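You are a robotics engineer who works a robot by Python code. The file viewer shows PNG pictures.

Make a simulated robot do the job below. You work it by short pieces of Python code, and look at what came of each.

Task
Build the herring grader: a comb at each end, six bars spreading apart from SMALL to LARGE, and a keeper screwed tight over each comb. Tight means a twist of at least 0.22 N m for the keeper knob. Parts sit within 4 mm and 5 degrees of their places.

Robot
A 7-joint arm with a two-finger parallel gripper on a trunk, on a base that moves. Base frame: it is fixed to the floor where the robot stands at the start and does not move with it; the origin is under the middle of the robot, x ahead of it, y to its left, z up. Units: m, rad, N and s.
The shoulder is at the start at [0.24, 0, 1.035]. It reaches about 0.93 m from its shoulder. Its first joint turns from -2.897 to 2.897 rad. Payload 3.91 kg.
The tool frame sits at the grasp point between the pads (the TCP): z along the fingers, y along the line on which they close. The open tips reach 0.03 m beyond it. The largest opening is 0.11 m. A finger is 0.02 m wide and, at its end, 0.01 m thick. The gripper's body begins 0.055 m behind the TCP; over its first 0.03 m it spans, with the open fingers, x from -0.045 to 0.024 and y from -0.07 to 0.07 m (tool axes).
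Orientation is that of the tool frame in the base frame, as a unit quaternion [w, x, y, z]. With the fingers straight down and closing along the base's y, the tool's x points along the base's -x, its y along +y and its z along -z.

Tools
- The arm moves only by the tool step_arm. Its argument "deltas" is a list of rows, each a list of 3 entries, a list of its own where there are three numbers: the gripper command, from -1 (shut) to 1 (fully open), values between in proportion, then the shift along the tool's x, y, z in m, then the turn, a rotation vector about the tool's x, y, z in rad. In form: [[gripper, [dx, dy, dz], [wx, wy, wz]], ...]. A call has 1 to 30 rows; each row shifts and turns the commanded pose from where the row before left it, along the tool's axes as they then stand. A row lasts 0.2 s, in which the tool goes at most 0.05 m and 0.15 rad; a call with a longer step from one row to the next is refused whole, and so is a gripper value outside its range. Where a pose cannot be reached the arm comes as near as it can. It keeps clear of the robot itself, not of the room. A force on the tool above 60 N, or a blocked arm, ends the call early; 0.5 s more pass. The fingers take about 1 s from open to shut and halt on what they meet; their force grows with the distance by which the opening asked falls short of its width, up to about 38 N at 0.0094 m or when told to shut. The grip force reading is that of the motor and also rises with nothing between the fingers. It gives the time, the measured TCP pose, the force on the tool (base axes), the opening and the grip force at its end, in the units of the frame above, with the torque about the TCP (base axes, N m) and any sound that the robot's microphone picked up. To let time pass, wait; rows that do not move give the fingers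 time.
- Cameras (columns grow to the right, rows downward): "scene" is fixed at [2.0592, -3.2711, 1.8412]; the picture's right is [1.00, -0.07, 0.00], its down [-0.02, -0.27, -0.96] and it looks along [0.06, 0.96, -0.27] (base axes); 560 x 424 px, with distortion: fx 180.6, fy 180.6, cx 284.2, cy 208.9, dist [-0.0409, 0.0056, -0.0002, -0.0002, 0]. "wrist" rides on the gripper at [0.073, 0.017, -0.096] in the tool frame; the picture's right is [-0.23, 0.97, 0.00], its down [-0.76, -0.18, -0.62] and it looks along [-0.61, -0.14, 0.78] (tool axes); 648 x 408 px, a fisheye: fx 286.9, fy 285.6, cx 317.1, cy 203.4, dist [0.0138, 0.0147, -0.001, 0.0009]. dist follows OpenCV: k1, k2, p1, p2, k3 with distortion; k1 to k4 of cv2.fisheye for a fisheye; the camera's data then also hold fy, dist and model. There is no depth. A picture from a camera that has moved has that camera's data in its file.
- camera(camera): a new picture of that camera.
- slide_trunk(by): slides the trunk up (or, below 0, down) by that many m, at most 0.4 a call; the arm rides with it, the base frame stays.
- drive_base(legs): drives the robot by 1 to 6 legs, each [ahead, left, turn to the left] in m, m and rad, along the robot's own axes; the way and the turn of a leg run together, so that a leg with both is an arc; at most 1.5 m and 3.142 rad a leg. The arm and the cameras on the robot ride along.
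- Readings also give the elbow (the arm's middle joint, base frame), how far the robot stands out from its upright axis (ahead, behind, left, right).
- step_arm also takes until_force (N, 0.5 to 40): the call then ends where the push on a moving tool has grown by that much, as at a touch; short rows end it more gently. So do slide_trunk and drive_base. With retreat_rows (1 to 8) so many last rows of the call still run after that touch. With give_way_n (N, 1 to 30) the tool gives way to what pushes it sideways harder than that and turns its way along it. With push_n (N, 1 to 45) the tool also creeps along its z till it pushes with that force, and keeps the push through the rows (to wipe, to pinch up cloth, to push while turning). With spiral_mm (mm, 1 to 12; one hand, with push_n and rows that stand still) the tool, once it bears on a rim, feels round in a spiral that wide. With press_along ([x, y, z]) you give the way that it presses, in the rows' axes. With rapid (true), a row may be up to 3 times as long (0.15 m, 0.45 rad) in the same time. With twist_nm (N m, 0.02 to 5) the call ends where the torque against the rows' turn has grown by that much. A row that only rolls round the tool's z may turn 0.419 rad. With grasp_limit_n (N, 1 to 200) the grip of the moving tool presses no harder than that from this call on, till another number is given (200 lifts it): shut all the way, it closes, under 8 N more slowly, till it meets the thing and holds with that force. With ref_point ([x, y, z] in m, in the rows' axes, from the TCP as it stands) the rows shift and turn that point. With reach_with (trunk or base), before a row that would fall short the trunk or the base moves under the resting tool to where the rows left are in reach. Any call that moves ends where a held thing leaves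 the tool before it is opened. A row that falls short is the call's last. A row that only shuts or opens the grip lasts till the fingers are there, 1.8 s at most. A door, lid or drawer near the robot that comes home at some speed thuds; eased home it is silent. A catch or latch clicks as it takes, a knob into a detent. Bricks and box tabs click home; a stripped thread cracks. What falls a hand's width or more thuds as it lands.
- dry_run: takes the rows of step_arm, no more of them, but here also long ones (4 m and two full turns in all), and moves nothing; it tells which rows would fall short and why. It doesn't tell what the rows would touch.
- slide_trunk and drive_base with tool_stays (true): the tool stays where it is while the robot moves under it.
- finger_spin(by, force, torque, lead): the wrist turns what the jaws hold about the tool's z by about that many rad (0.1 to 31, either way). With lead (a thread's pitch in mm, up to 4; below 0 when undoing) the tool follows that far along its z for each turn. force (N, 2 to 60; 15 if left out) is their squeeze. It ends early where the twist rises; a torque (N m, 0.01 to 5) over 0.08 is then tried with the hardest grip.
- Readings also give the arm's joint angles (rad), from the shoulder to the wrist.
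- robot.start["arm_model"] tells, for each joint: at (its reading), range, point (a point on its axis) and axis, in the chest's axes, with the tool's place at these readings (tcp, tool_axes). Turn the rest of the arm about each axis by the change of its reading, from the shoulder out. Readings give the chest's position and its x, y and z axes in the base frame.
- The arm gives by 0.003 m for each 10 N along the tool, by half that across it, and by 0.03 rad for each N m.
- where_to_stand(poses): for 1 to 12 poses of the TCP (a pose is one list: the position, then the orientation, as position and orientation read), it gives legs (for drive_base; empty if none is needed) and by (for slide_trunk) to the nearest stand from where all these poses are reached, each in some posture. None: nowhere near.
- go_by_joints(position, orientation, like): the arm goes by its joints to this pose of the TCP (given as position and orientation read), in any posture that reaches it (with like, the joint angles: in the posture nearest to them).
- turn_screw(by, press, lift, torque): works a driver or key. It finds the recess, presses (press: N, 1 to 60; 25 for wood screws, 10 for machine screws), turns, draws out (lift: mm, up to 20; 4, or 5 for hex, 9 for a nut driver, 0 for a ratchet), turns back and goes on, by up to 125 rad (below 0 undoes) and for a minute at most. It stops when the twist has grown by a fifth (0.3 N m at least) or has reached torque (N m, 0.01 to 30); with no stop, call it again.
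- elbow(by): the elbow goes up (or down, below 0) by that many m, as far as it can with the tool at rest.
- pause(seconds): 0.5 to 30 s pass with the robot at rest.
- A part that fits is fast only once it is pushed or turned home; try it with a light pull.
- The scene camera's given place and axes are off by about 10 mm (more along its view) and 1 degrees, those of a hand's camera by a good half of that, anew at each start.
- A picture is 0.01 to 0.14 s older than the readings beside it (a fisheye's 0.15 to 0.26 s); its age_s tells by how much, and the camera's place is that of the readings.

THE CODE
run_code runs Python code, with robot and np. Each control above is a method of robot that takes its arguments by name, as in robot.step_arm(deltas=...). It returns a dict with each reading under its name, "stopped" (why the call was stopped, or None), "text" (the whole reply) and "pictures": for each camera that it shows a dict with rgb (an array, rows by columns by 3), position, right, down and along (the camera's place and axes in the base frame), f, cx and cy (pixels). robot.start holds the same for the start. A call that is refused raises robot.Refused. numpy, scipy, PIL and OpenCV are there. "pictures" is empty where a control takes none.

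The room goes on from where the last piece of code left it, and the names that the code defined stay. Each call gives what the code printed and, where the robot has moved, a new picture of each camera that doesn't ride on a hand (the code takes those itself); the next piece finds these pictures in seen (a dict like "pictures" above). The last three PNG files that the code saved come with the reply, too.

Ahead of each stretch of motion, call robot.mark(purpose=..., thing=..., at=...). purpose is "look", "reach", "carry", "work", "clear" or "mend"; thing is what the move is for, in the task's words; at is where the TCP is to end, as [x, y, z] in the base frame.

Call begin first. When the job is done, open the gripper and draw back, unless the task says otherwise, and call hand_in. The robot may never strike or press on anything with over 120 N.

Request:
begin()

```text
The code runs in /workdir/runs/start0.
clock: 0.0
position: [0.4005, -0.2668, 1.1309]
orientation: [0.0, 0.0, 1.0, 0.0]
ft_force: [-0.4, 0.0, 0.6]
ft_torque: [-0.03, -0.01, -0.01]
width: 0.1101
finger_force: 0.0
joint angles: [-0.188, 2.007, 0.909, 2.053, 0.848, 1.873, 1.011]
elbow: [0.5575, 0.0365, 1.2085]
trunk travel left (down, up): [-0.55, 0.132]
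robot x, y, heading: [0.0001, 0.0036, -0.001]
stands out: [0.635, 0.34, 0.34, 0.34]
chest position: [0.1392, 0.0003, 1.0353]
chest axes: [[1.0, 0.0, 0.0], [0.0, 1.0, 0.0], [0.0, 0.0, 1.0]]
at 0 s; pictures: scene
```

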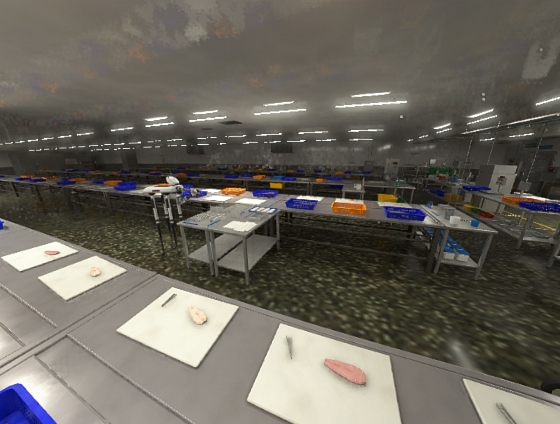

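```python
from PIL import Image
import cv2, json
print({k:(v if k not in('pictures',) else None) for k,v in robot.start.items()})
s=robot.start['pictures']['scene']
print({k:v for k,v in s.items() if k!='rgb'})
im=Image.fromarray(s['rgb']).crop((140,160,300,290)).resize((1280,1040),Image.BICUBIC); im.save('scene_zoom.png')
r=robot.camera(camera='wrist')
w=r['pictures']['wrist']
print({k:v for k,v in w.items() if k!='rgb'})
Image.fromarray(w['rgb']).resize((1296,816),Image.BICUBIC).save('w0.png')
```

```text
{'stopped': None, 'text': 'clock: 0.0\nposition: [0.4005, -0.2668, 1.1309]\norientation: [0.0, 0.0, 1.0, 0.0]\nft_force: [-0.4, 0.0, 0.6]\nft_torque: [-0.03, -0.01, -0.01]\nwidth: 0.1101\nfinger_force: 0.0\njoint angles: [-0.188, 2.007, 0.909, 2.053, 0.848, 1.873, 1.011]\nelbow: [0.5575, 0.0365, 1.2085]\ntrunk travel left (down, up): [-0.55, 0.132]\nrobot x, y, heading: [0.0001, 0.0036, -0.001]\nstands out: [0.635, 0.34, 0.34, 0.34]\nchest position: [0.1392, 0.0003, 1.0353]\nchest axes: [[1.0, 0.0, 0.0], [0.0, 1.0, 0.0], [0.0, 0.0, 1.0]]', 'clock': 0.0, 'position': [0.4005, -0.2668, 1.1309], 'orientation': [0.0, 0.0, 1.0, 0.0], 'ft_force': [-0.4, 0.0, 0.6], 'ft_torque': [-0.03, -0.01, -0.01], 'width': 0.1101, 'finger_force': 0.0, 'joint angles': [-0.188, 2.007, 0.909, 2.053, 0.848, 1.873, 1.011], 'elbow': [0.5575, 0.0365, 1.2085], 'trunk travel left (down, up)': [-0.55, 0.132], 'robot x, y, heading': [0.0001, 0.0036, -0.001], 'stands out': [0.635, 0.34, 0.34, 0.34], 'chest position': [0.1392, 0.0003, 1.0353], 'chest axes': [[1.0, 0.0, 0.0], [0.0, 1.0, 0.0], [0.0, 0.0, 1.0]], 'pictures': None, 'arm_model': {'at': [-0.18797, 2.00695, 0.91001, 2.05233, 0.84753, 1.87239, 1.01072], 'range': [[-2.86234, 2.86234], [-1.15192, 2.16421], [-2.56563, 2.56563], [0.03491, 2.56563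], [-2.86234, 2.86234], [-2.00713, 2.00713], [-3.00197, 3.00197]], 'point': [[0.1, 0.0, 0.1], [0.1, 0.0, 0.0], [0.1962, 0.0183, 0.0456], [0.4168, 0.0319, 0.1717], [0.3844, -0.0694, 0.2283], [0.2602, -0.2674, 0.3011], [0.2602, -0.2675, 0.2311]], 'axis': [[0.0, 0.0, -1.0], [0.1869, -0.9824, 0.0], [0.8904, 0.1694, 0.4225], [0.4424, -0.5405, -0.7156], [-0.5073, -0.8089, 0.2973], [0.8472, -0.5313, 0.0002], [-0.0001, -0.0004, -1.0]], 'slides': [False, False, False, False, False, False, False], 'tcp': [0.2602, -0.2675, 0.0961], 'tool_axes': [[-1.0, 0.0, 0.0001], [0.0, 1.0, -0.0004], [-0.0001, -0.0004, -1.0]]}}
{'position': array([ 2.0592, -3.2711,  1.8412]), 'right': array([ 0.9978, -0.0669,  0.    ]), 'down': array([-0.0182, -0.2719, -0.9621]), 'along': array([ 0.0644,  0.96  , -0.2725]), 'f': 180.6, 'cx': 284.2, 'cy': 208.9, 'fy': 180.6, 'dist': array([-0.0409,  0.0056, -0.0002, -0.0002,  0.    ]), 'model': 'radial', 'age_s': 0.087}
{'position': array([ 0.3275, -0.2497,  1.2263]), 'right': array([2.266e-01, 9.740e-01, 2.000e-04]), 'down': array([ 0.762 , -0.1774,  0.6228]), 'along': array([ 0.6067, -0.141 , -0.7823]), 'f': 286.9, 'cx': 317.1, 'cy': 203.4, 'fy': 285.6, 'dist': array([ 0.0138,  0.0147, -0.001 ,  0.0009]), 'model': 'fisheye', 'age_s': 0.181}
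at 0 s; pictures: scene_zoom.png, w0.png
```

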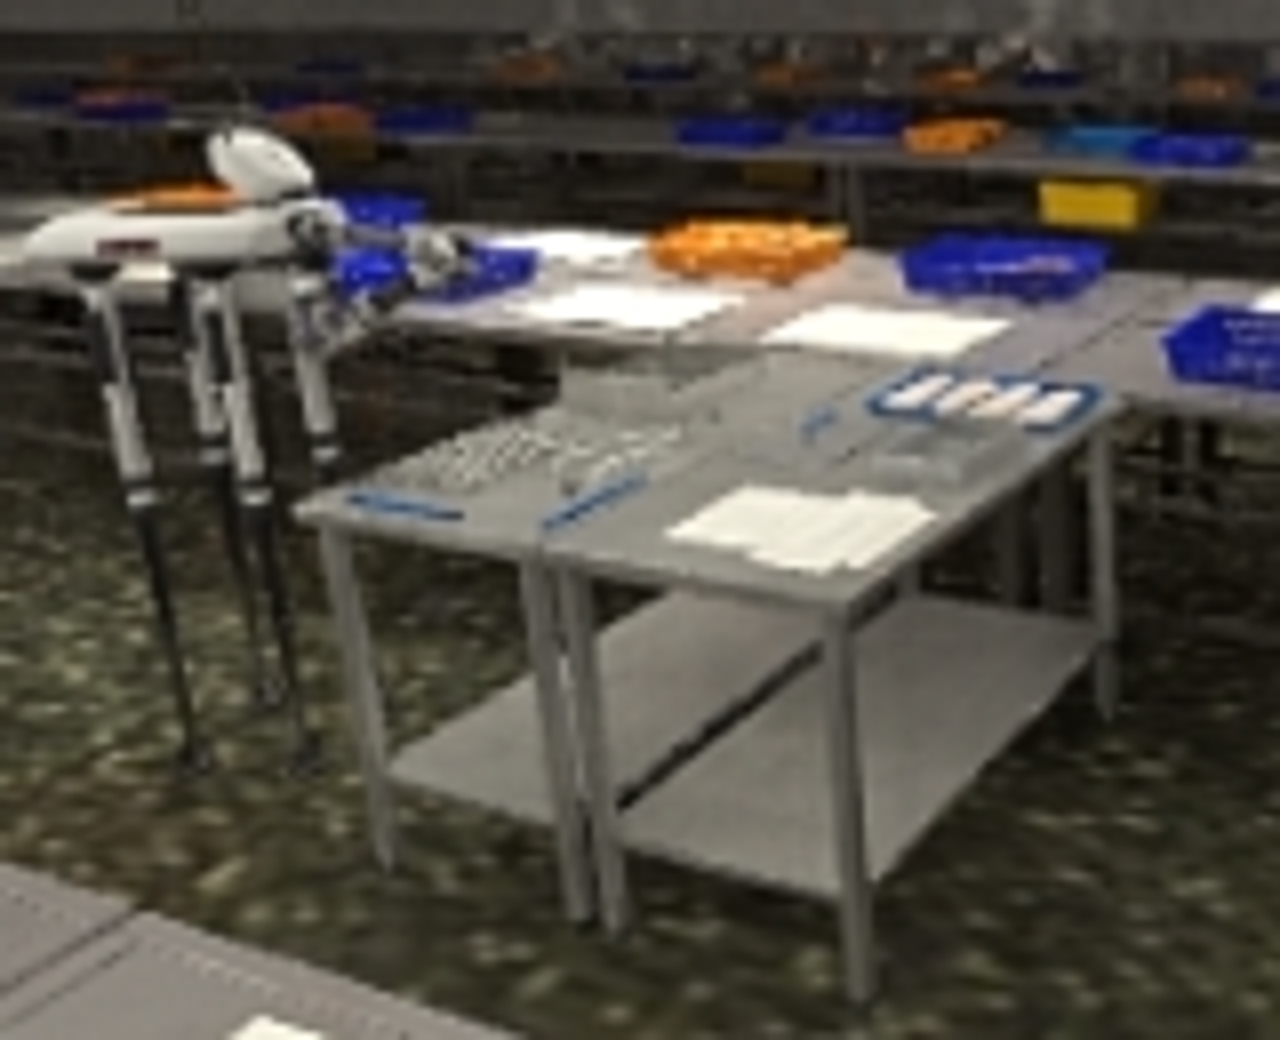

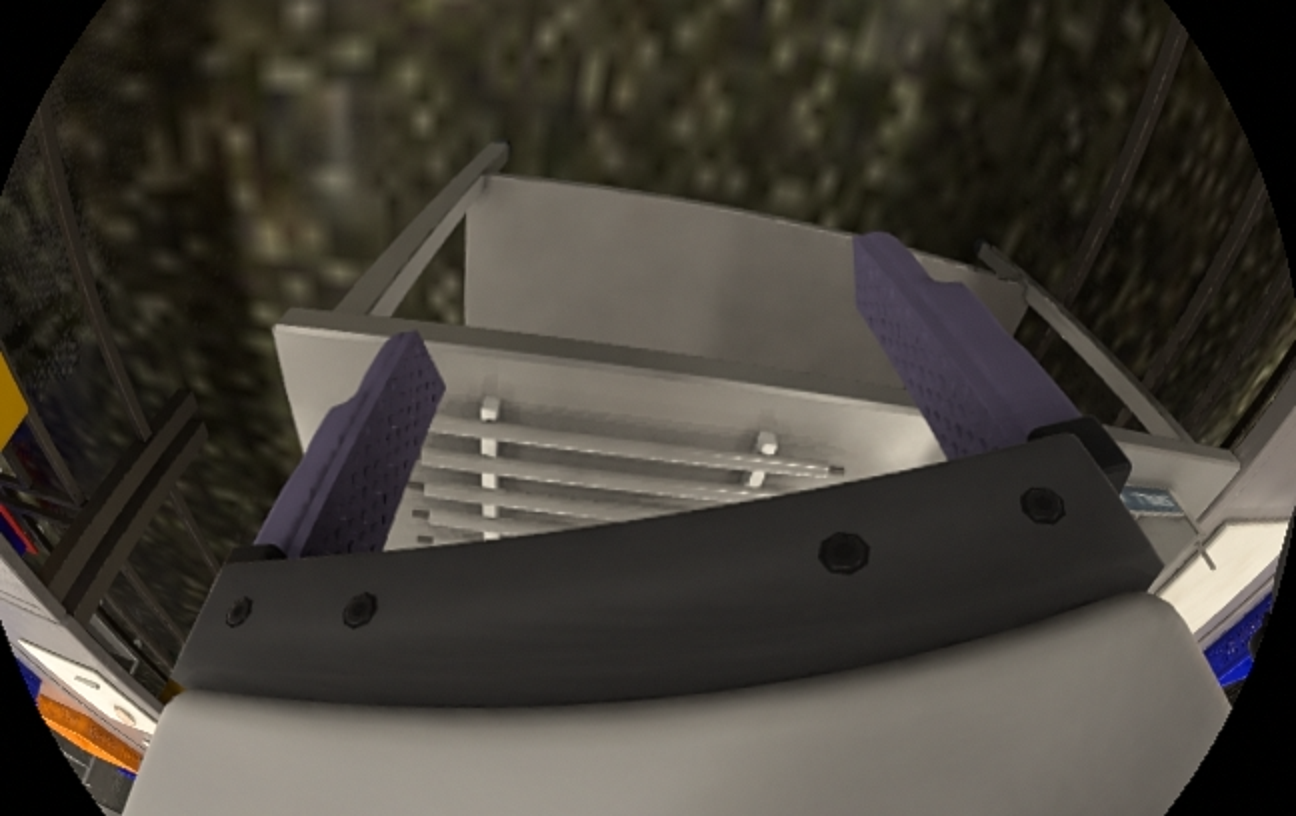

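```python
from scipy.spatial.transform import Rotation as Rot, Slerp
np.set_printoptions(precision=4,suppress=True,linewidth=160)
def Rcam(p): return np.array([p['right'],p['down'],p['along']]).T
def Kof(p): return np.array([[p['f'],0,p['cx']],[0,p['fy'],p['cy']],[0,0,1.]])
def ray(p,uv):
    uv=np.array(uv,float).reshape(-1,2)
    if p['model']=='fisheye':
        x=(uv[:,0]-p['cx'])/p['f']; y=(uv[:,1]-p['cy'])/p['fy']
        td=np.hypot(x,y); k=p['dist']; t=td.copy()
        for _ in range(20):
            t=t-(t*(1+k[0]*t**2+k[1]*t**4+k[2]*t**6+k[3]*t**8)-td)/(1+3*k[0]*t**2+5*k[1]*t**4+7*k[2]*t**6+9*k[3]*t**8)
        s=np.sin(t)/np.maximum(td,1e-9)
        d=np.c_[x*s,y*s,np.cos(t)]
    else:
        n=cv2.undistortPoints(uv.reshape(-1,1,2),Kof(p),np.array(p['dist'])).reshape(-1,2)
        d=np.c_[n,np.ones(len(n))]; d/=np.linalg.norm(d,axis=1)[:,None]
    return d@Rcam(p).T
def proj(p,X):
    X=np.array(X,float).reshape(-1,3); c=(X-p['position'])@Rcam(p)
    if p['model']=='fisheye':
        r=np.hypot(c[:,0],c[:,1]); t=np.arctan2(r,c[:,2]); k=p['dist']
        td=t*(1+k[0]*t**2+k[1]*t**4+k[2]*t**6+k[3]*t**8); s=td/np.maximum(r,1e-12)
        return np.c_[p['cx']+p['f']*c[:,0]*s,p['cy']+p['fy']*c[:,1]*s]
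    return cv2.projectPoints(c,np.zeros(3),np.zeros(3),Kof(p),np.array(p['dist']))[0].reshape(-1,2)
def onz(p,uv,z):
    d=ray(p,uv); return p['position']+d*((z-p['position'][2])/d[:,2])[:,None]
def tri(obs):
    A=np.zeros((3,3));b=np.zeros(3)
    for p,uv in obs:
        d=ray(p,uv)[0];M=np.eye(3)-np.outer(d,d);A+=M;b+=M@p['position']
    X=np.linalg.solve(A,b)
    return X,[np.round(proj(p,X)[0]-np.array(uv),1) for p,uv in obs]
z2=lambda u,v:(140+u/8-.5,160+v/8-.5)
print('feet',onz(s,[z2(385,868),z2(580,925),z2(860,1005),z2(1105,720)],0))
for z in(.8,.85,.9):
    print(z,onz(s,[z2(297,510),z2(545,545),z2(845,605),z2(1125,400),z2(580,390)],z))
    print(onz(w,np.array([(275,325),(1240,465),(490,410),(766,440),(843,470),(1150,500)])/2,z))
print(tri([(s,z2(297,510)),(w,(275/2,325/2))]))
```

```text
feet [[ 0.5562 -0.4555  0.    ]
 [ 1.0474 -0.6795  0.    ]
 [ 1.6525 -0.9555  0.    ]
 [ 2.1492  0.1202  0.    ]]
0.8 [[ 0.4536 -0.3613  0.8   ]
 [ 1.0439 -0.5912  0.8   ]
 [ 1.6688 -0.9118  0.8   ]
 [ 2.2172  0.3567  0.8   ]
 [ 0.7553  0.552   0.8   ]]
[[ 0.4804 -0.6419  0.8   ]
 [ 1.0162  0.65    0.8   ]
 [ 0.6302 -0.4642  0.8   ]
 [ 0.7306 -0.2061  0.8   ]
 [ 0.7968 -0.1236  0.8   ]
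 [ 1.0266  0.4235  0.8   ]]
0.85 [[ 0.5307 -0.501   0.85  ]
 [ 1.0927 -0.7199  0.85  ]
 [ 1.6875 -1.0251  0.85  ]
 [ 2.2096  0.1825  0.85  ]
 [ 0.8179  0.3684  0.85  ]]
[[ 0.4625 -0.5959  0.85  ]
 [ 0.9354  0.5445  0.85  ]
 [ 0.5947 -0.439   0.85  ]
 [ 0.6833 -0.2112  0.85  ]
 [ 0.7417 -0.1384  0.85  ]
 [ 0.9446  0.3445  0.85  ]]
0.9 [[ 0.6078 -0.6407  0.9   ]
 [ 1.1414 -0.8486  0.9   ]
 [ 1.7063 -1.1384  0.9   ]
 [ 2.202   0.0083  0.9   ]
 [ 0.8805  0.1848  0.9   ]]
[[ 0.4445 -0.5499  0.9   ]
 [ 0.8547  0.4389  0.9   ]
 [ 0.5592 -0.4139  0.9   ]
 [ 0.636  -0.2163  0.9   ]
 [ 0.6867 -0.1532  0.9   ]
 [ 0.8626  0.2656  0.9   ]]
(array([ 0.5009, -0.5535,  0.8655]), [array([-3.8,  0.3]), array([24.8, 17.7])])
at 0 s; pictures: none, as the robot has not moved
```

```python
def q2R(q): return Rot.from_quat([q[1],q[2],q[3],q[0]]).as_matrix()
def R2q(R):
    q=Rot.from_matrix(R).as_quat(); return [float(q[3]),float(q[0]),float(q[1]),float(q[2])]
R0=q2R([0,0,1,0])
def Rz(a): return Rot.from_euler('z',a,degrees=True).as_matrix()
def Rd(yaw,pitch=0,roll=0): return Rz(yaw)@R0@Rot.from_euler('y',pitch,degrees=True).as_matrix()@Rot.from_euler('x',roll,degrees=True).as_matrix()
ST={'r':robot.start,'g':1.0}
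def cur(): return np.array(ST['r']['position']),q2R(ST['r']['orientation'])
def show(r):
    print('t',r.get('clock'),'p',r['position'],'q',r['orientation'],'F',r['ft_force'],'T',r['ft_torque'],'w',r['width'],'ff',r['finger_force'],'stop',r['stopped'])
    print('   joints',r['joint angles'],'elbow',r['elbow'],'base',r['robot x, y, heading'],'trunk',r['trunk travel left (down, up)'])
def plan(wps,p0=None,R_0=None,g0=None,ds=0.04,da=0.13):
    # wps: list of (p,R,g[,ds])
    p,R=cur()
    if p0 is not None: p=np.array(p0,float)
    if R_0 is not None: R=R_0
    g=ST['g'] if g0 is None else g0
    rows=[]
    for wp in wps:
        p1=p if wp[0] is None else np.array(wp[0],float); R1=R if wp[1] is None else wp[1]; g1=g if wp[2] is None else wp[2]
        d=wp[3] if len(wp)>3 else ds
        rv=Rot.from_matrix(R.T@R1).as_rotvec()
        n=max(1,int(np.ceil(np.linalg.norm(p1-p)/d-1e-9)),int(np.ceil(np.linalg.norm(rv)/da-1e-9)))
        st=(p1-p)/n; dR=Rot.from_rotvec(rv/n).as_matrix()
        for i in range(n):
            rows.append([float(g1),[float(v) for v in R.T@st],[float(v) for v in rv/n]])
            R=R@dR
        p=p1;R=R1;g=g1
    return rows
def run(rows,**kw):
    for i in range(0,len(rows),30):
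        r=robot.step_arm(deltas=rows[i:i+30],**kw); ST['r']=r; ST['g']=rows[i:i+30][-1][0]
        if r['stopped']: break
    show(r); return r
def go(wps,ds=0.04,da=0.13,**kw): return run(plan(wps,ds=ds,da=da),**kw)
PICS={}
def snap(name,scale=2,save=True):
    r=robot.camera(camera='wrist'); p=r['pictures']['wrist']; p['tcp']=cur(); PICS[name]=p
    if save: Image.fromarray(p['rgb']).resize((648*scale,408*scale),Image.BICUBIC).save(name+'.png')
    return p
rows=plan([([0.68,-0.08,1.22],Rd(-22),1)])
print(robot.dry_run(deltas=rows)['text'])
```

```text
would fall short: row 9 (row 9: joint 2, 6 at its end (1 is at the shoulder); short by 0.009 m and 0.017 rad; the last pose is in reach with the trunk moved by 0.05 m; with reach_with the robot looks for a place from which the rows are in reach)
at 0 s; pictures: scene
```

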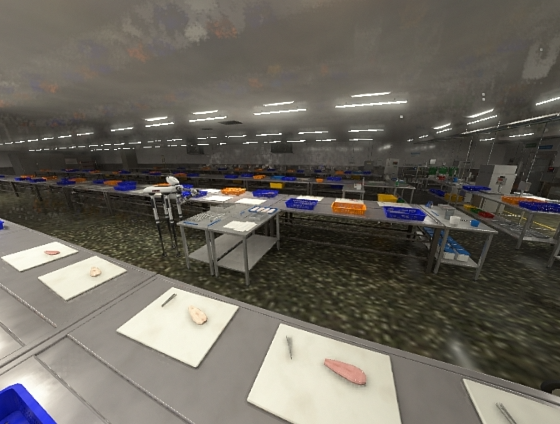

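```python
robot.mark(purpose='look',thing='grader parts on the table',at=[0.70,-0.08,1.23])
r=robot.slide_trunk(by=0.11); ST['r']=r; show(r)
rows=plan([([0.70,-0.08,1.23],Rd(-22),1)])
print(robot.dry_run(deltas=rows)['text'])
run(rows)
p=snap('w1')
```

```text
t 1.9 p [0.4002, -0.2684, 1.2398] q [0.0, 0.0, 1.0, 0.0] F [0.1, 0.8, 0.3] T [0.0, 0.0, 0.0] w 0.1101 ff 0.0 stop None
   joints [-0.188, 2.009, 0.911, 2.051, 0.846, 1.871, 1.012] elbow [0.5557, 0.0313, 1.317] base [0.0001, 0.0036, -0.001] trunk [-0.66, 0.022]
every row is in reach
t 4.3 p [0.7001, -0.0806, 1.2295] q [-0.001, 0.19, 0.982, -0.001] F [0.3, -0.3, -0.3] T [0.01, -0.01, 0.01] w 0.1101 ff 0.0 stop None
   joints [-0.717, 1.95, 1.157, 1.609, 1.143, 1.941, 2.471] elbow [0.5125, 0.1921, 1.2886] base [0.0001, 0.0036, -0.001] trunk [-0.66, 0.022]
at 4 s; pictures: scene, w1.png
```

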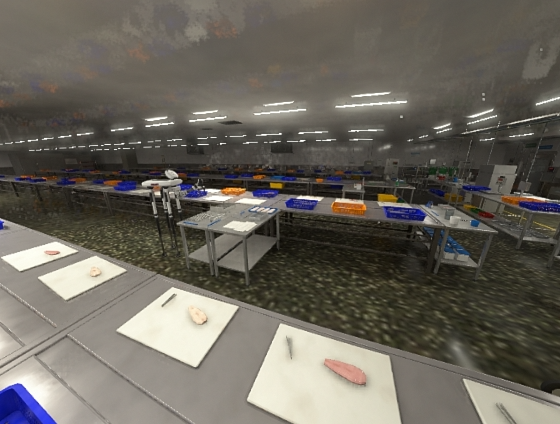

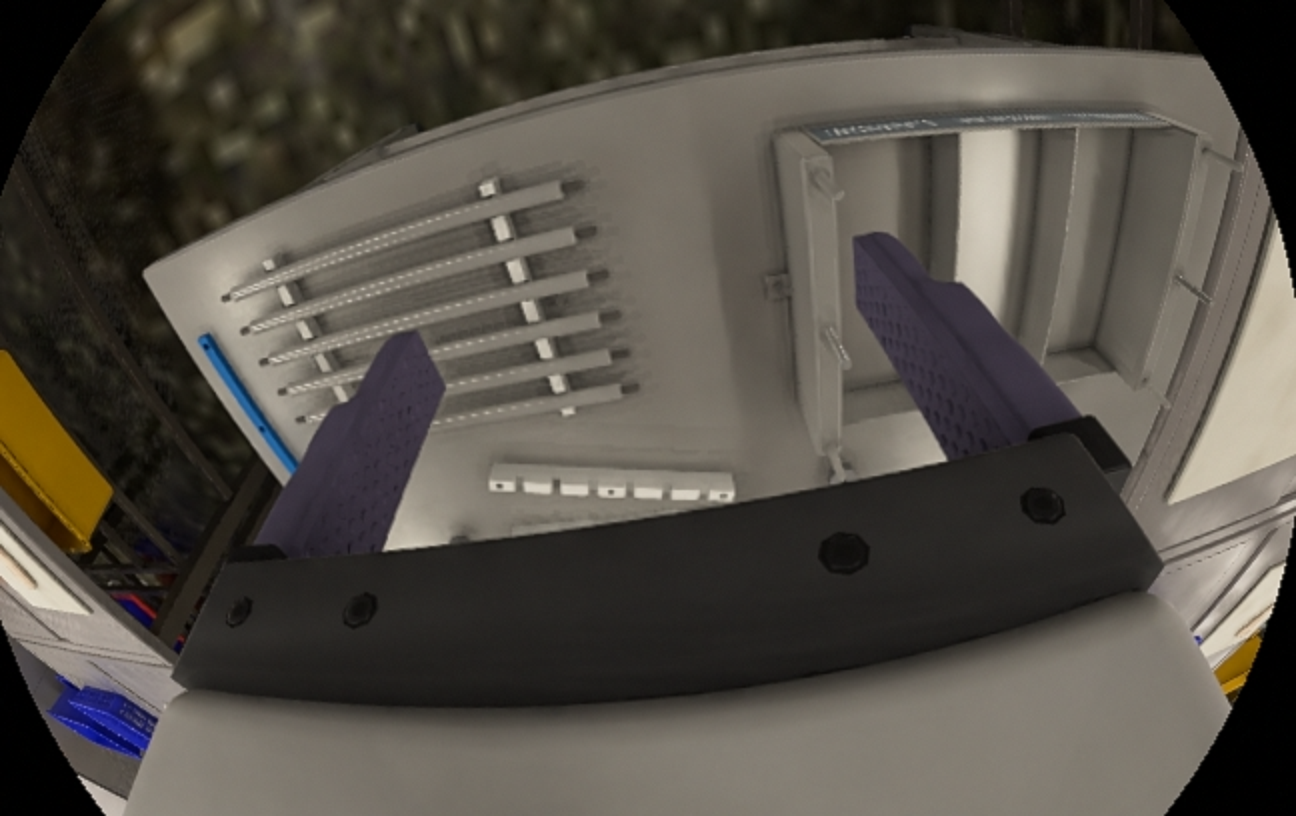

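```python
def crop(p,box,scale,name,enh=False):
    im=p['rgb'][box[1]:box[3],box[0]:box[2]]
    im=cv2.resize(im,None,fx=scale,fy=scale,interpolation=cv2.INTER_CUBIC)
    if enh:
        lo,hi=np.percentile(im,[1,99.7]); im=np.clip((im.astype(float)-lo)/(hi-lo)*255,0,255).astype(np.uint8)
    im=np.ascontiguousarray(im)
    step=10 if scale>=6 else 20
    for u in range((box[0]//step+1)*step,box[2],step):
        x=int((u-box[0]+.5)*scale); cv2.line(im,(x,0),(x,8),(255,255,0),1); cv2.putText(im,str(u),(x-12,20),0,.4,(255,255,0),1)
    for v in range((box[1]//step+1)*step,box[3],step):
        y=int((v-box[1]+.5)*scale); cv2.line(im,(0,y),(8,y),(255,255,0),1); cv2.putText(im,str(v),(10,y+4),0,.4,(255,255,0),1)
    if name: Image.fromarray(im).save(name+'.png')
    return im
TY=-22.0
def T2B(X): return np.array(X,float)@Rz(TY).T
def B2T(X): return np.array(X,float)@Rz(TY)
def ortho(p,z,ur,vr,res,name=None,grid=0.05,enh=False):
    # picture: up = +u (away from robot), left = +v
    us=np.arange(ur[1],ur[0],-res); vs=np.arange(vr[1],vr[0],-res)
    U,V=np.meshgrid(us,vs,indexing='ij')
    X=T2B(np.c_[U.ravel(),V.ravel(),np.full(U.size,z)])
    uv=proj(p,X).astype(np.float32).reshape(U.shape+(2,))
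    im=cv2.remap(p['rgb'],uv[...,0],uv[...,1],cv2.INTER_CUBIC)
    if enh:
        lo,hi=np.percentile(im,[1,99.7]); im=np.clip((im.astype(float)-lo)/(hi-lo)*255,0,255).astype(np.uint8)
    if grid:
        for u in np.arange(np.ceil(ur[0]/grid)*grid,ur[1],grid):
            y=int(round((ur[1]-u)/res)); cv2.line(im,(0,y),(10,y),(255,255,0),1); cv2.putText(im,'%.3f'%u,(12,y+4),0,.4,(255,255,0),1)
            for v in np.arange(np.ceil(vr[0]/grid)*grid,vr[1],grid):
                x=int(round((vr[1]-v)/res)); cv2.circle(im,(x,y),1,(255,0,0),-1)
        for v in np.arange(np.ceil(vr[0]/grid)*grid,vr[1],grid):
            x=int(round((vr[1]-v)/res)); cv2.line(im,(x,0),(x,10),(255,255,0),1); cv2.putText(im,'%.3f'%v,(x-20,22),0,.4,(255,255,0),1)
    if name: Image.fromarray(im).save(name+'.png')
    return im
p=PICS['w1']
print(tri([(w,(275/2,325/2)),(p,(143/2,272/2))]))
print(tri([(w,(490/2,405/2)),(p,(268/2,262/2))]))
print(tri([(w,(766/2,440/2)),(p,(487/2,186/2))]))
print(tri([(w,(843/2,470/2)),(p,(582/2,185/2))]))
ortho(p,0.85,(0.6,1.2),(-0.5,0.9),0.001,'o1')
crop(p,(370,40,640,260),5,'c1',True);
```

```text
(array([ 0.4645, -0.6015,  0.8452]), [array([-0.4,  0.3]), array([ 0.3, -0.3])])
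(array([ 0.5822, -0.4331,  0.8631]), [array([-1.1,  1.1]), array([ 0.6, -1.2])])
(array([ 0.6751, -0.2126,  0.8589]), [array([-0.3,  0.2]), array([ 0.1, -0.3])])
(array([ 0.721 , -0.1451,  0.8695]), [array([-0.5,  0.4]), array([ 0.3, -0.6])])
at 4 s; pictures: o1.png, c1.png
```

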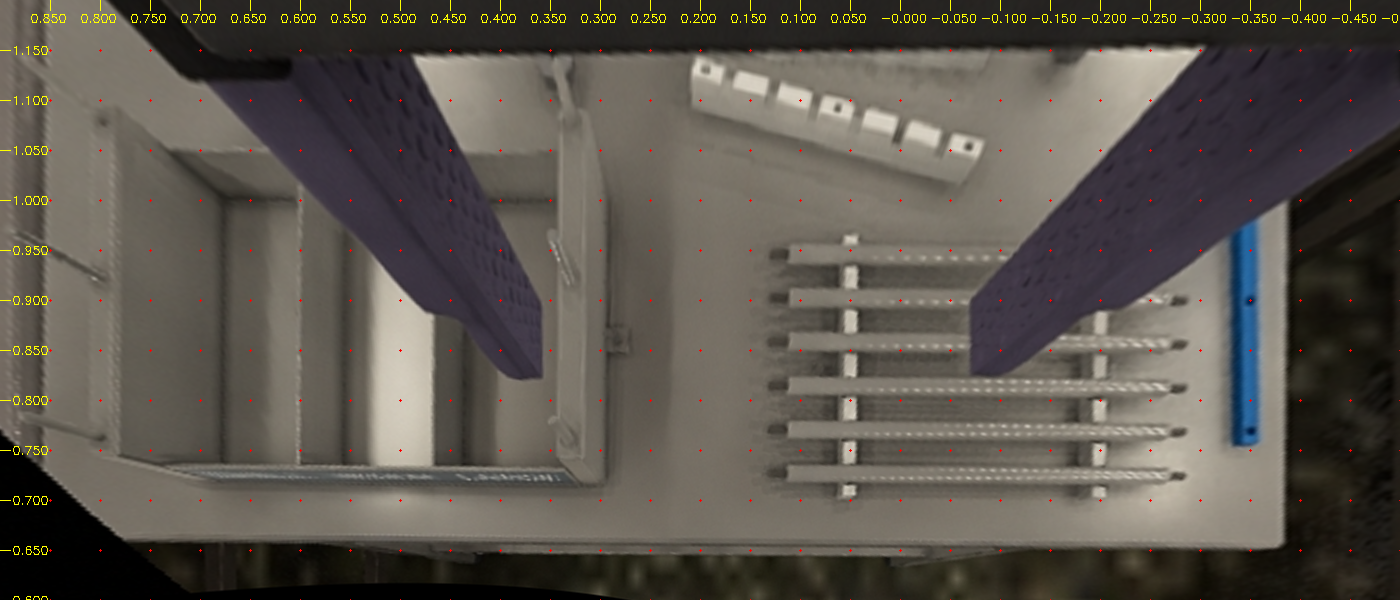

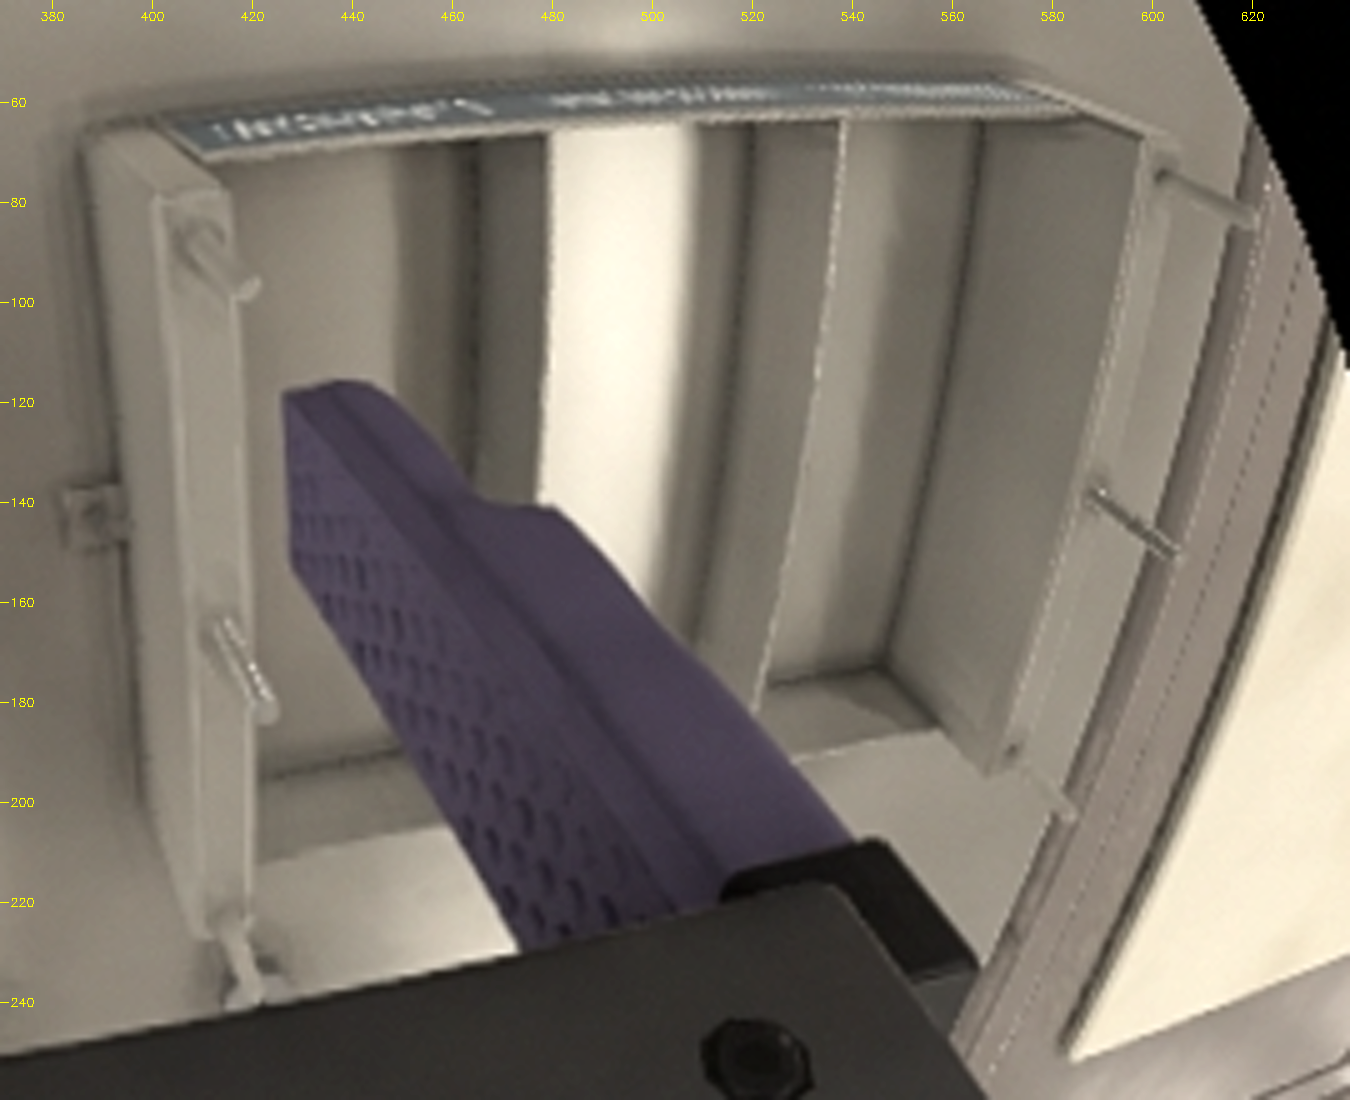

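```python
tgt=T2B([0.24,0.19,0])[:2]; th=np.radians(-22)
V=np.array([[np.sin(th),-(1-np.cos(th))],[1-np.cos(th),np.sin(th)]])/th
al=np.linalg.solve(V,tgt-np.array([0.0001,0.0036])); print(tgt,al)
robot.mark(purpose='reach',thing='comb',at=[float(x) for x in T2B([0.94,0.11,1.23])])
r=robot.drive_base(legs=[[float(al[0]),float(al[1]),float(th)]]); ST['r']=r; show(r)
print(B2T(r['position']))
p=snap('w2')
ortho(p,0.85,(0.7,1.45),(-0.5,0.9),0.001,'o2');
```

```text
[0.2937 0.0863] [0.2741 0.138 ]
t 6.7 p [0.9126, -0.2556, 1.2288] q [-0.002, 0.375, 0.927, 0.0] F [-0.7, -0.4, -0.6] T [-0.01, 0.02, 0.02] w 0.1101 ff 0.0 stop None
   joints [-0.717, 1.95, 1.155, 1.611, 1.145, 1.939, 2.468] elbow [0.841, 0.0686, 1.2908] base [0.2951, 0.0833, -0.385] trunk [-0.661, 0.022]
[0.9419 0.1049 1.2288]
at 7 s; pictures: scene, w2.png, o2.png
```

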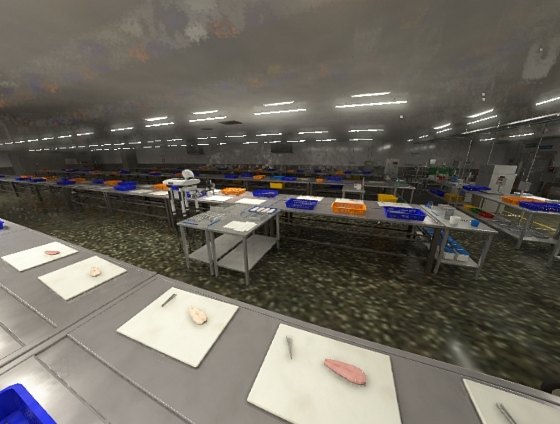

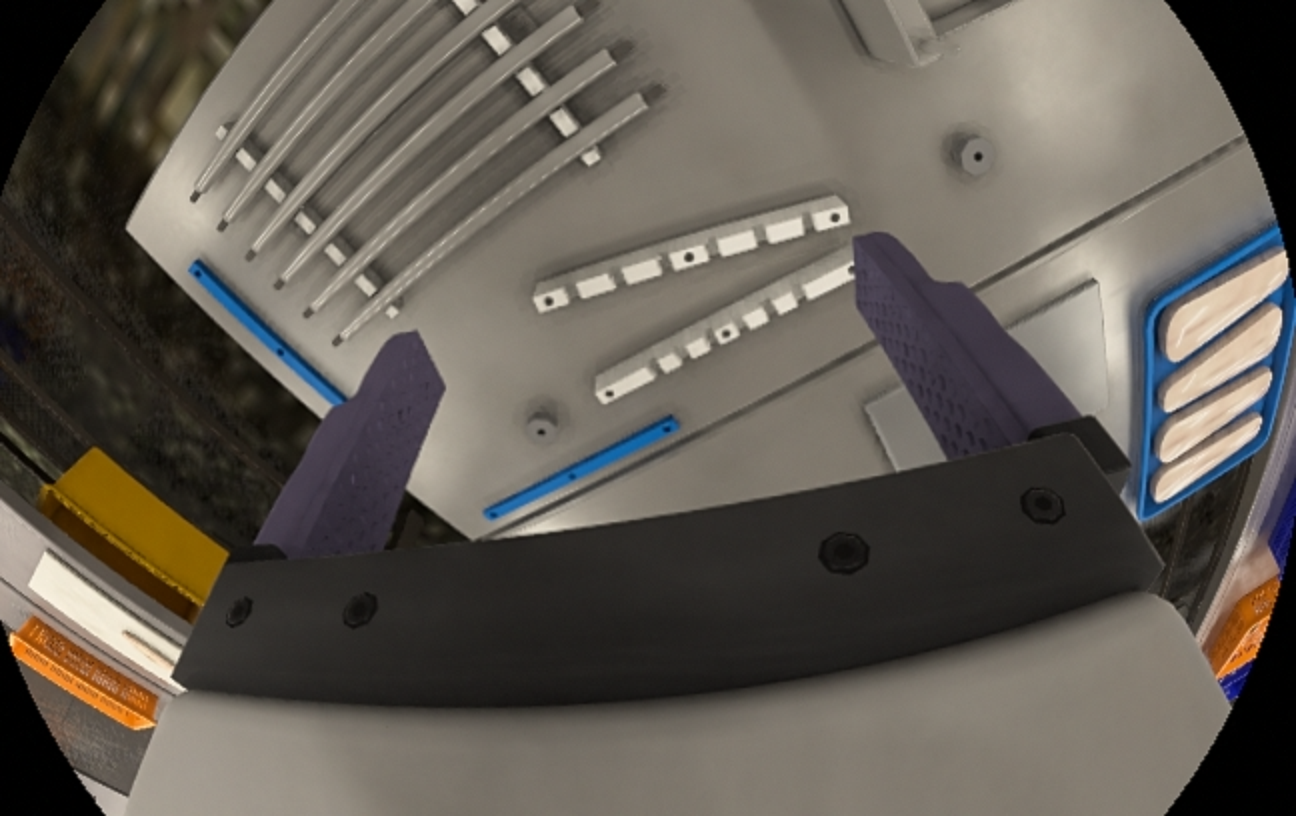

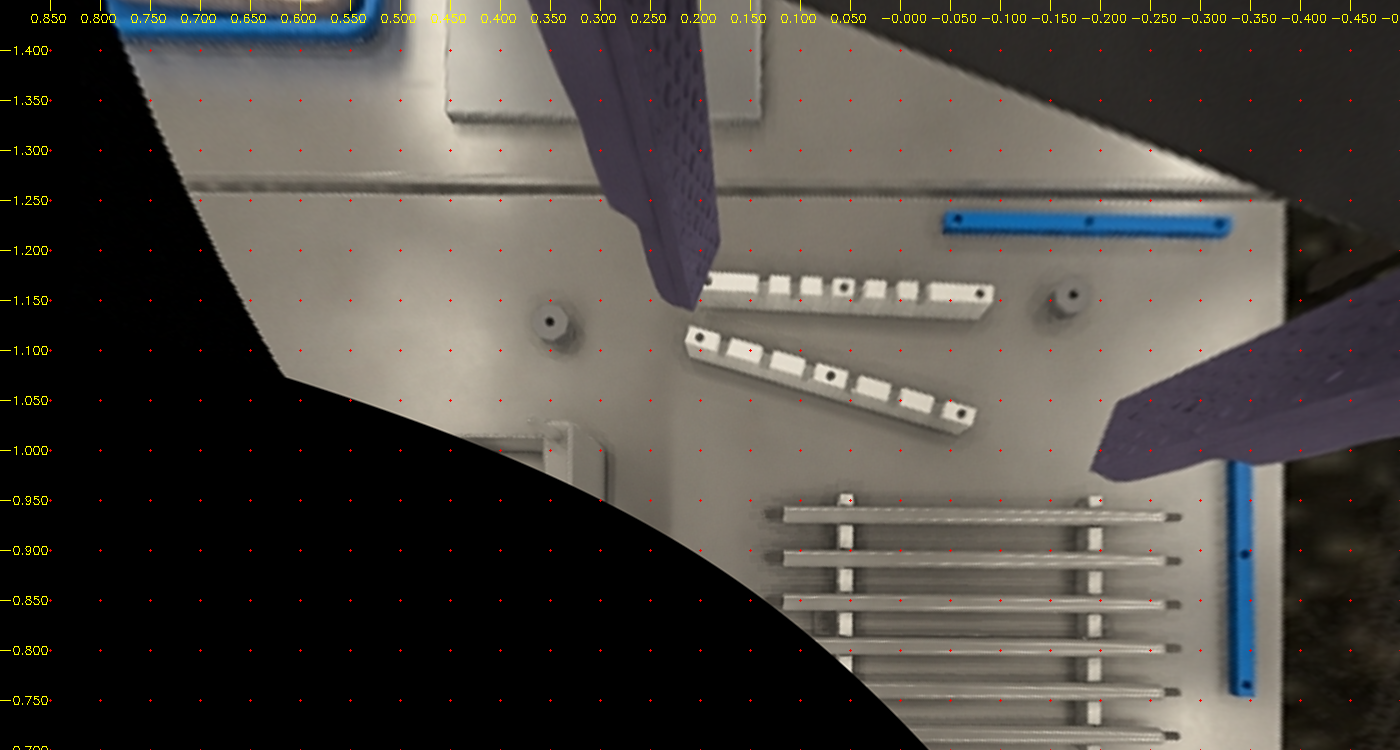

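```python
crop(PICS['w2'],(235,85,445,270),6,'c2');
crop(PICS['w2'],(410,0,530,110),10,'c3',True);
crop(PICS['w1'],(215,205,395,280),8,'c4');
```

```text
at 7 s; pictures: c2.png, c3.png, c4.png
```

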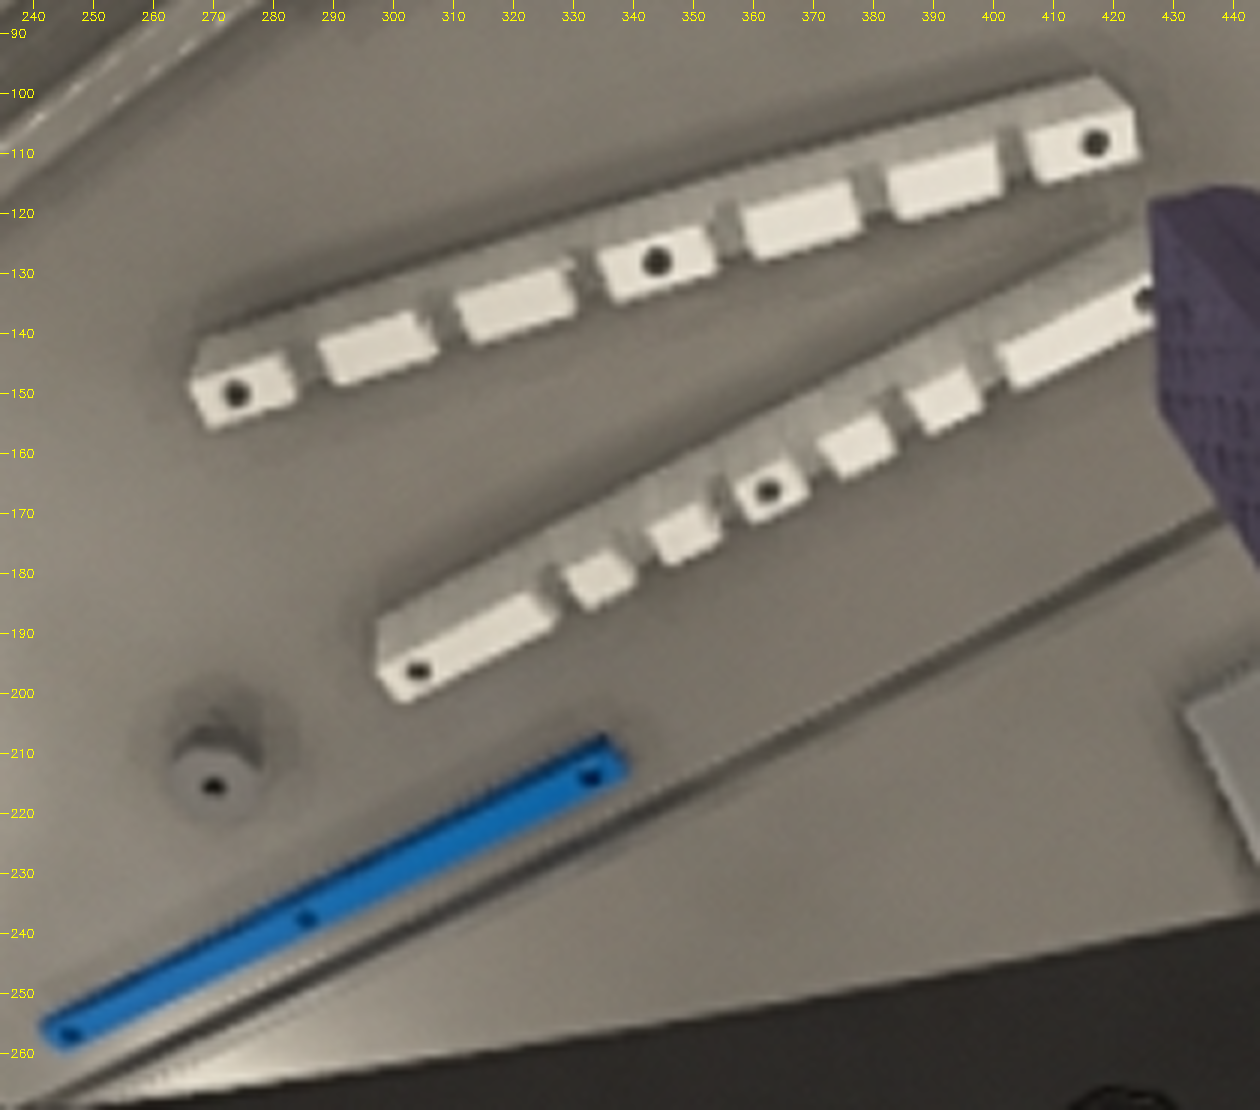

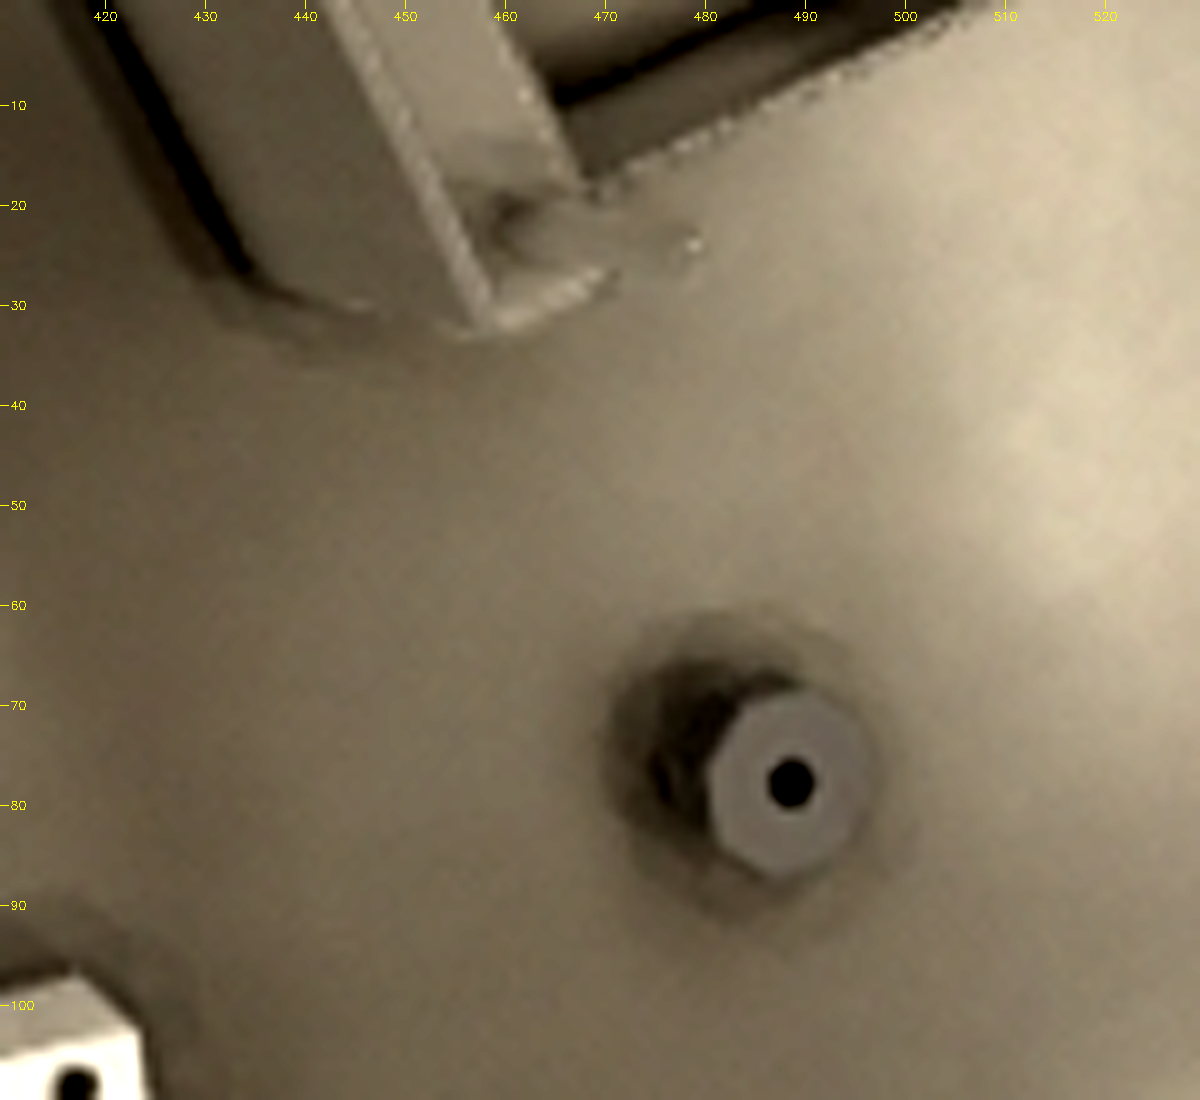

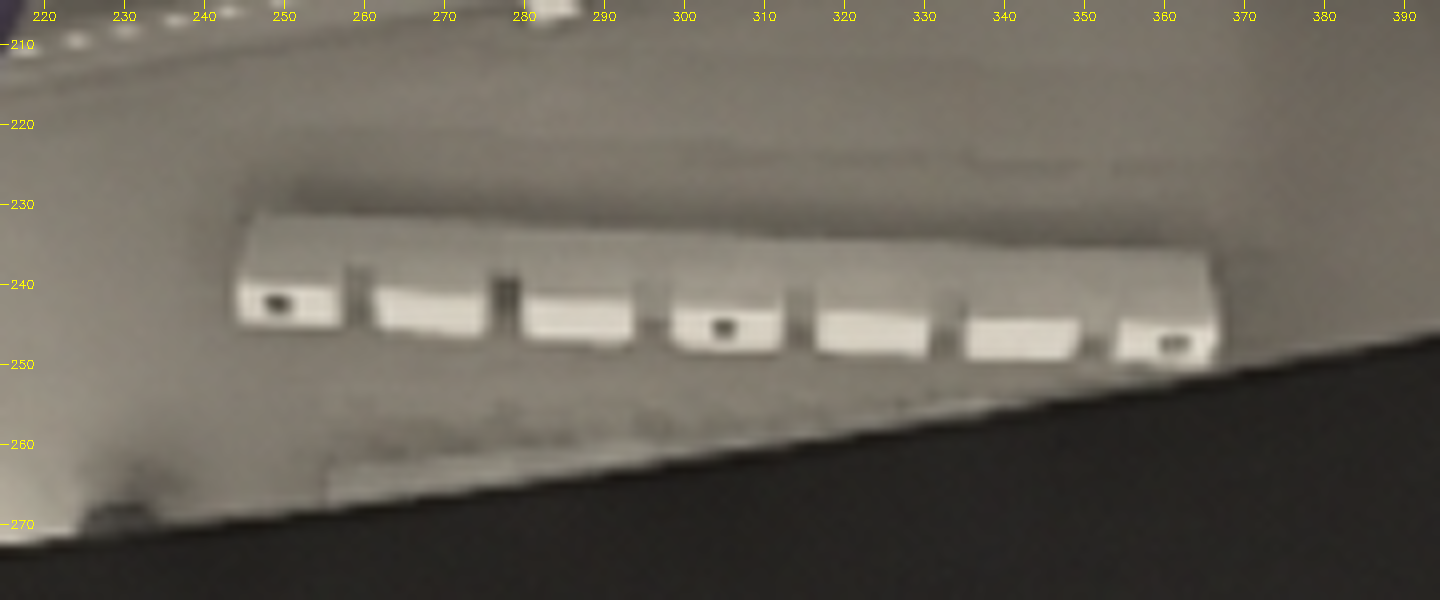

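```python
from scipy.optimize import least_squares
def gray(p): return p['rgb'].astype(float).mean(2)
def blob(p,uv,rad=4,ch=None):
    g=gray(p) if ch is None else p['rgb'][...,ch].astype(float)
    S=8;u,v=uv
    for it in range(4):
        xs=np.arange(-rad,rad+1e-6,1/S); U,V=np.meshgrid(xs+u,xs+v)
        a=cv2.remap(g.astype(np.float32),U.astype(np.float32),V.astype(np.float32),cv2.INTER_CUBIC)
        m=np.hypot(U-u,V-v)<=rad
        lo=a[np.hypot(U-u,V-v)<=rad*.6].min(); hi=np.percentile(a[m],85); th=lo+.55*(hi-lo)
        n,lab=cv2.connectedComponents(((a<th)&m).astype(np.uint8))
        k=np.unravel_index(np.argmin(np.where(np.hypot(U-u,V-v)<=rad*.6,a,1e9)),a.shape)
        wt=(lab==lab[k])*np.clip(th-a,0,(th-lo)*.5)
        u,v=(U*wt).sum()/wt.sum(),(V*wt).sum()/wt.sum()
    return np.array([u,v])
PICS['w0']=w
OBS={}
def add(pic,name,uv,rad=None,ch=None,sig=None):
    uv=np.array(uv,float)
    if rad: uv=blob(PICS[pic],uv,rad,ch)
    OBS[(pic,name)]=(uv,sig or (0.25 if rad else 0.7)); return uv
CAL=np.zeros(6)
def cal(p,c=None):
    c=CAL if c is None else c
    if isinstance(p,str): p=PICS[p]
    R=Rcam(p); U,_,Vt=np.linalg.svd(R); R=U@Vt
    q=dict(p); q['position']=p['position']+R@c[:3]; R2=R@Rot.from_rotvec(c[3:6]).as_matrix()
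    q['right'],q['down'],q['along']=R2.T; return q
PTS={}
def BA(verbose=True,extra=None,psig=(0.0004,0.001)):
    global CAL
    names=sorted({n for _,n in OBS}); names=[n for n in names if sum(1 for k in OBS if k[1]==n)>=2]
    pics=sorted({k[0] for k in OBS if k[1] in names})
    X0=[tri([(cal(k[0]),OBS[k][0]) for k in OBS if k[1]==n])[0] for n in names]
    keys=[k for k in OBS if k[1] in names]; ni={n:i for i,n in enumerate(names)}; pi={n:i for i,n in enumerate(pics)}
    N=len(names);M=len(pics)
    byp={pc:[k for k in keys if k[0]==pc] for pc in pics}; keys=[k for pc in pics for k in byp[pc]]
    def f(x):
        c=x[:6];X=x[6:6+3*N].reshape(-1,3);E=x[6+3*N:].reshape(-1,6);res=[]
        for pc in pics:
            q=cal(pc,c+E[pi[pc]]); ks=byp[pc]
            res.append(((proj(q,X[[ni[k[1]] for k in ks]])-np.array([OBS[k][0] for k in ks]))/np.array([OBS[k][1] for k in ks])[:,None]).ravel())
        res.append(c[:3]/0.004);res.append(c[3:]/0.008)
        for pc in pics:
            m=4 if pc in('w0','w1') else 1
            res.append(E[pi[pc],:3]/(psig[0]*m));res.append(E[pi[pc],3:]/(psig[1]*m**.5))
        if extra: res.append(np.array(extra({n:X[ni[n]] for n in names}),float))
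        return np.concatenate(res)
    sol=least_squares(f,np.r_[CAL,np.ravel(X0),np.zeros(6*M)],x_scale=0.001,loss='soft_l1',f_scale=2)
    CAL=sol.x[:6].copy(); X=sol.x[6:6+3*N].reshape(-1,3)
    sd=np.sqrt(np.diag(np.linalg.inv(sol.jac.T@sol.jac)))
    for n in names: PTS[n]=X[ni[n]].copy()
    rr=f(sol.x)[:2*len(keys)].reshape(-1,2)
    print('CAL mm',CAL[:3]*1e3,'deg',np.degrees(CAL[3:]),'sd',sd[:3]*1e3,np.degrees(sd[3:6]),'rms',np.sqrt((rr**2).mean()))
    if verbose:
        for n in names:
            if verbose is True or any(n.startswith(v) for v in verbose): print(n,B2T(PTS[n]),'sd',np.round(sd[6+3*ni[n]:9+3*ni[n]]*1e3,1),[(k[0],np.round(np.hypot(*rr[i])*OBS[k][1],1).item()) for i,k in enumerate(keys) if k[1]==n])
    return sol
for n,uv in dict(cw0=(274,150),cw1=(344,128),cw2=(417,108),cn0=(304,196),cn1=(362.5,166)).items(): print(n,add('w2',n,uv,4))
for n,uv in dict(cw0=(249,242.5),cw1=(305,245.5),cw2=(361,247.5)).items(): print(n,add('w1',n,uv,2.8))
for n,uv in dict(kb0=(246,257),kb1=(285.5,237.5),kb2=(333,214),ka0=(98,135),ka1=(139.5,175.5)).items(): print(n,add('w2',n,uv,2.8,2))
for n,uv in dict(ka0=(103,173),ka1=(130.5,213.5)).items(): print(n,add('w1',n,uv,2.5,2))
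print(add('w2','nL',(488.5,77.7),5),add('w2','nR',(270,215.5),4))
a=crop(PICS['w1'],(60,120,170,250),6,None); b=crop(PICS['w2'],(55,60,185,190),6,None)
Image.fromarray(np.hstack([a,b])).save('c5.png')
BA();
```

```text
cw0 [273.9538 150.297 ]
cw1 [344.0584 128.1894]
cw2 [417.1171 108.4161]
cn0 [304.2858 196.451 ]
cn1 [362.6212 166.4315]
cw0 [249.2447 242.5297]
cw1 [305.0331 245.5665]
cw2 [361.2284 247.5315]
kb0 [246.4314 257.2144]
kb1 [285.752  237.9644]
kb2 [333.1455 214.3024]
ka0 [ 98.3609 136.5177]
ka1 [139.7195 175.7593]
ka0 [102.5659 173.0291]
ka1 [130.3314 214.1301]
[488.6275  77.9045] [270.188  215.6519]
CAL mm [0.3055 1.1283 0.8768] deg [ 0.072   0.2748 -0.1041] sd [3.99   3.8449 3.909 ] [0.3402 0.4162 0.4134] rms 0.1771031644858019
cw0 [ 1.0309 -0.0487  0.875 ] sd [5.3 4.2 7.2] [('w1', 0.0), ('w2', 0.0)]
cw1 [1.0657 0.0754 0.8762] sd [5.9 4.5 7. ] [('w1', 0.0), ('w2', 0.0)]
cw2 [1.1019 0.1996 0.876 ] sd [6.7 5.1 7. ] [('w1', 0.1), ('w2', 0.0)]
ka0 [ 0.7708 -0.3393  0.8553] sd [4.  4.9 8.5] [('w1', 0.1), ('w2', 0.1)]
ka1 [ 0.8996 -0.3393  0.8535] sd [4.4 5.2 8.5] [('w1', 0.1), ('w2', 0.1)]
at 7 s; pictures: c5.png
```

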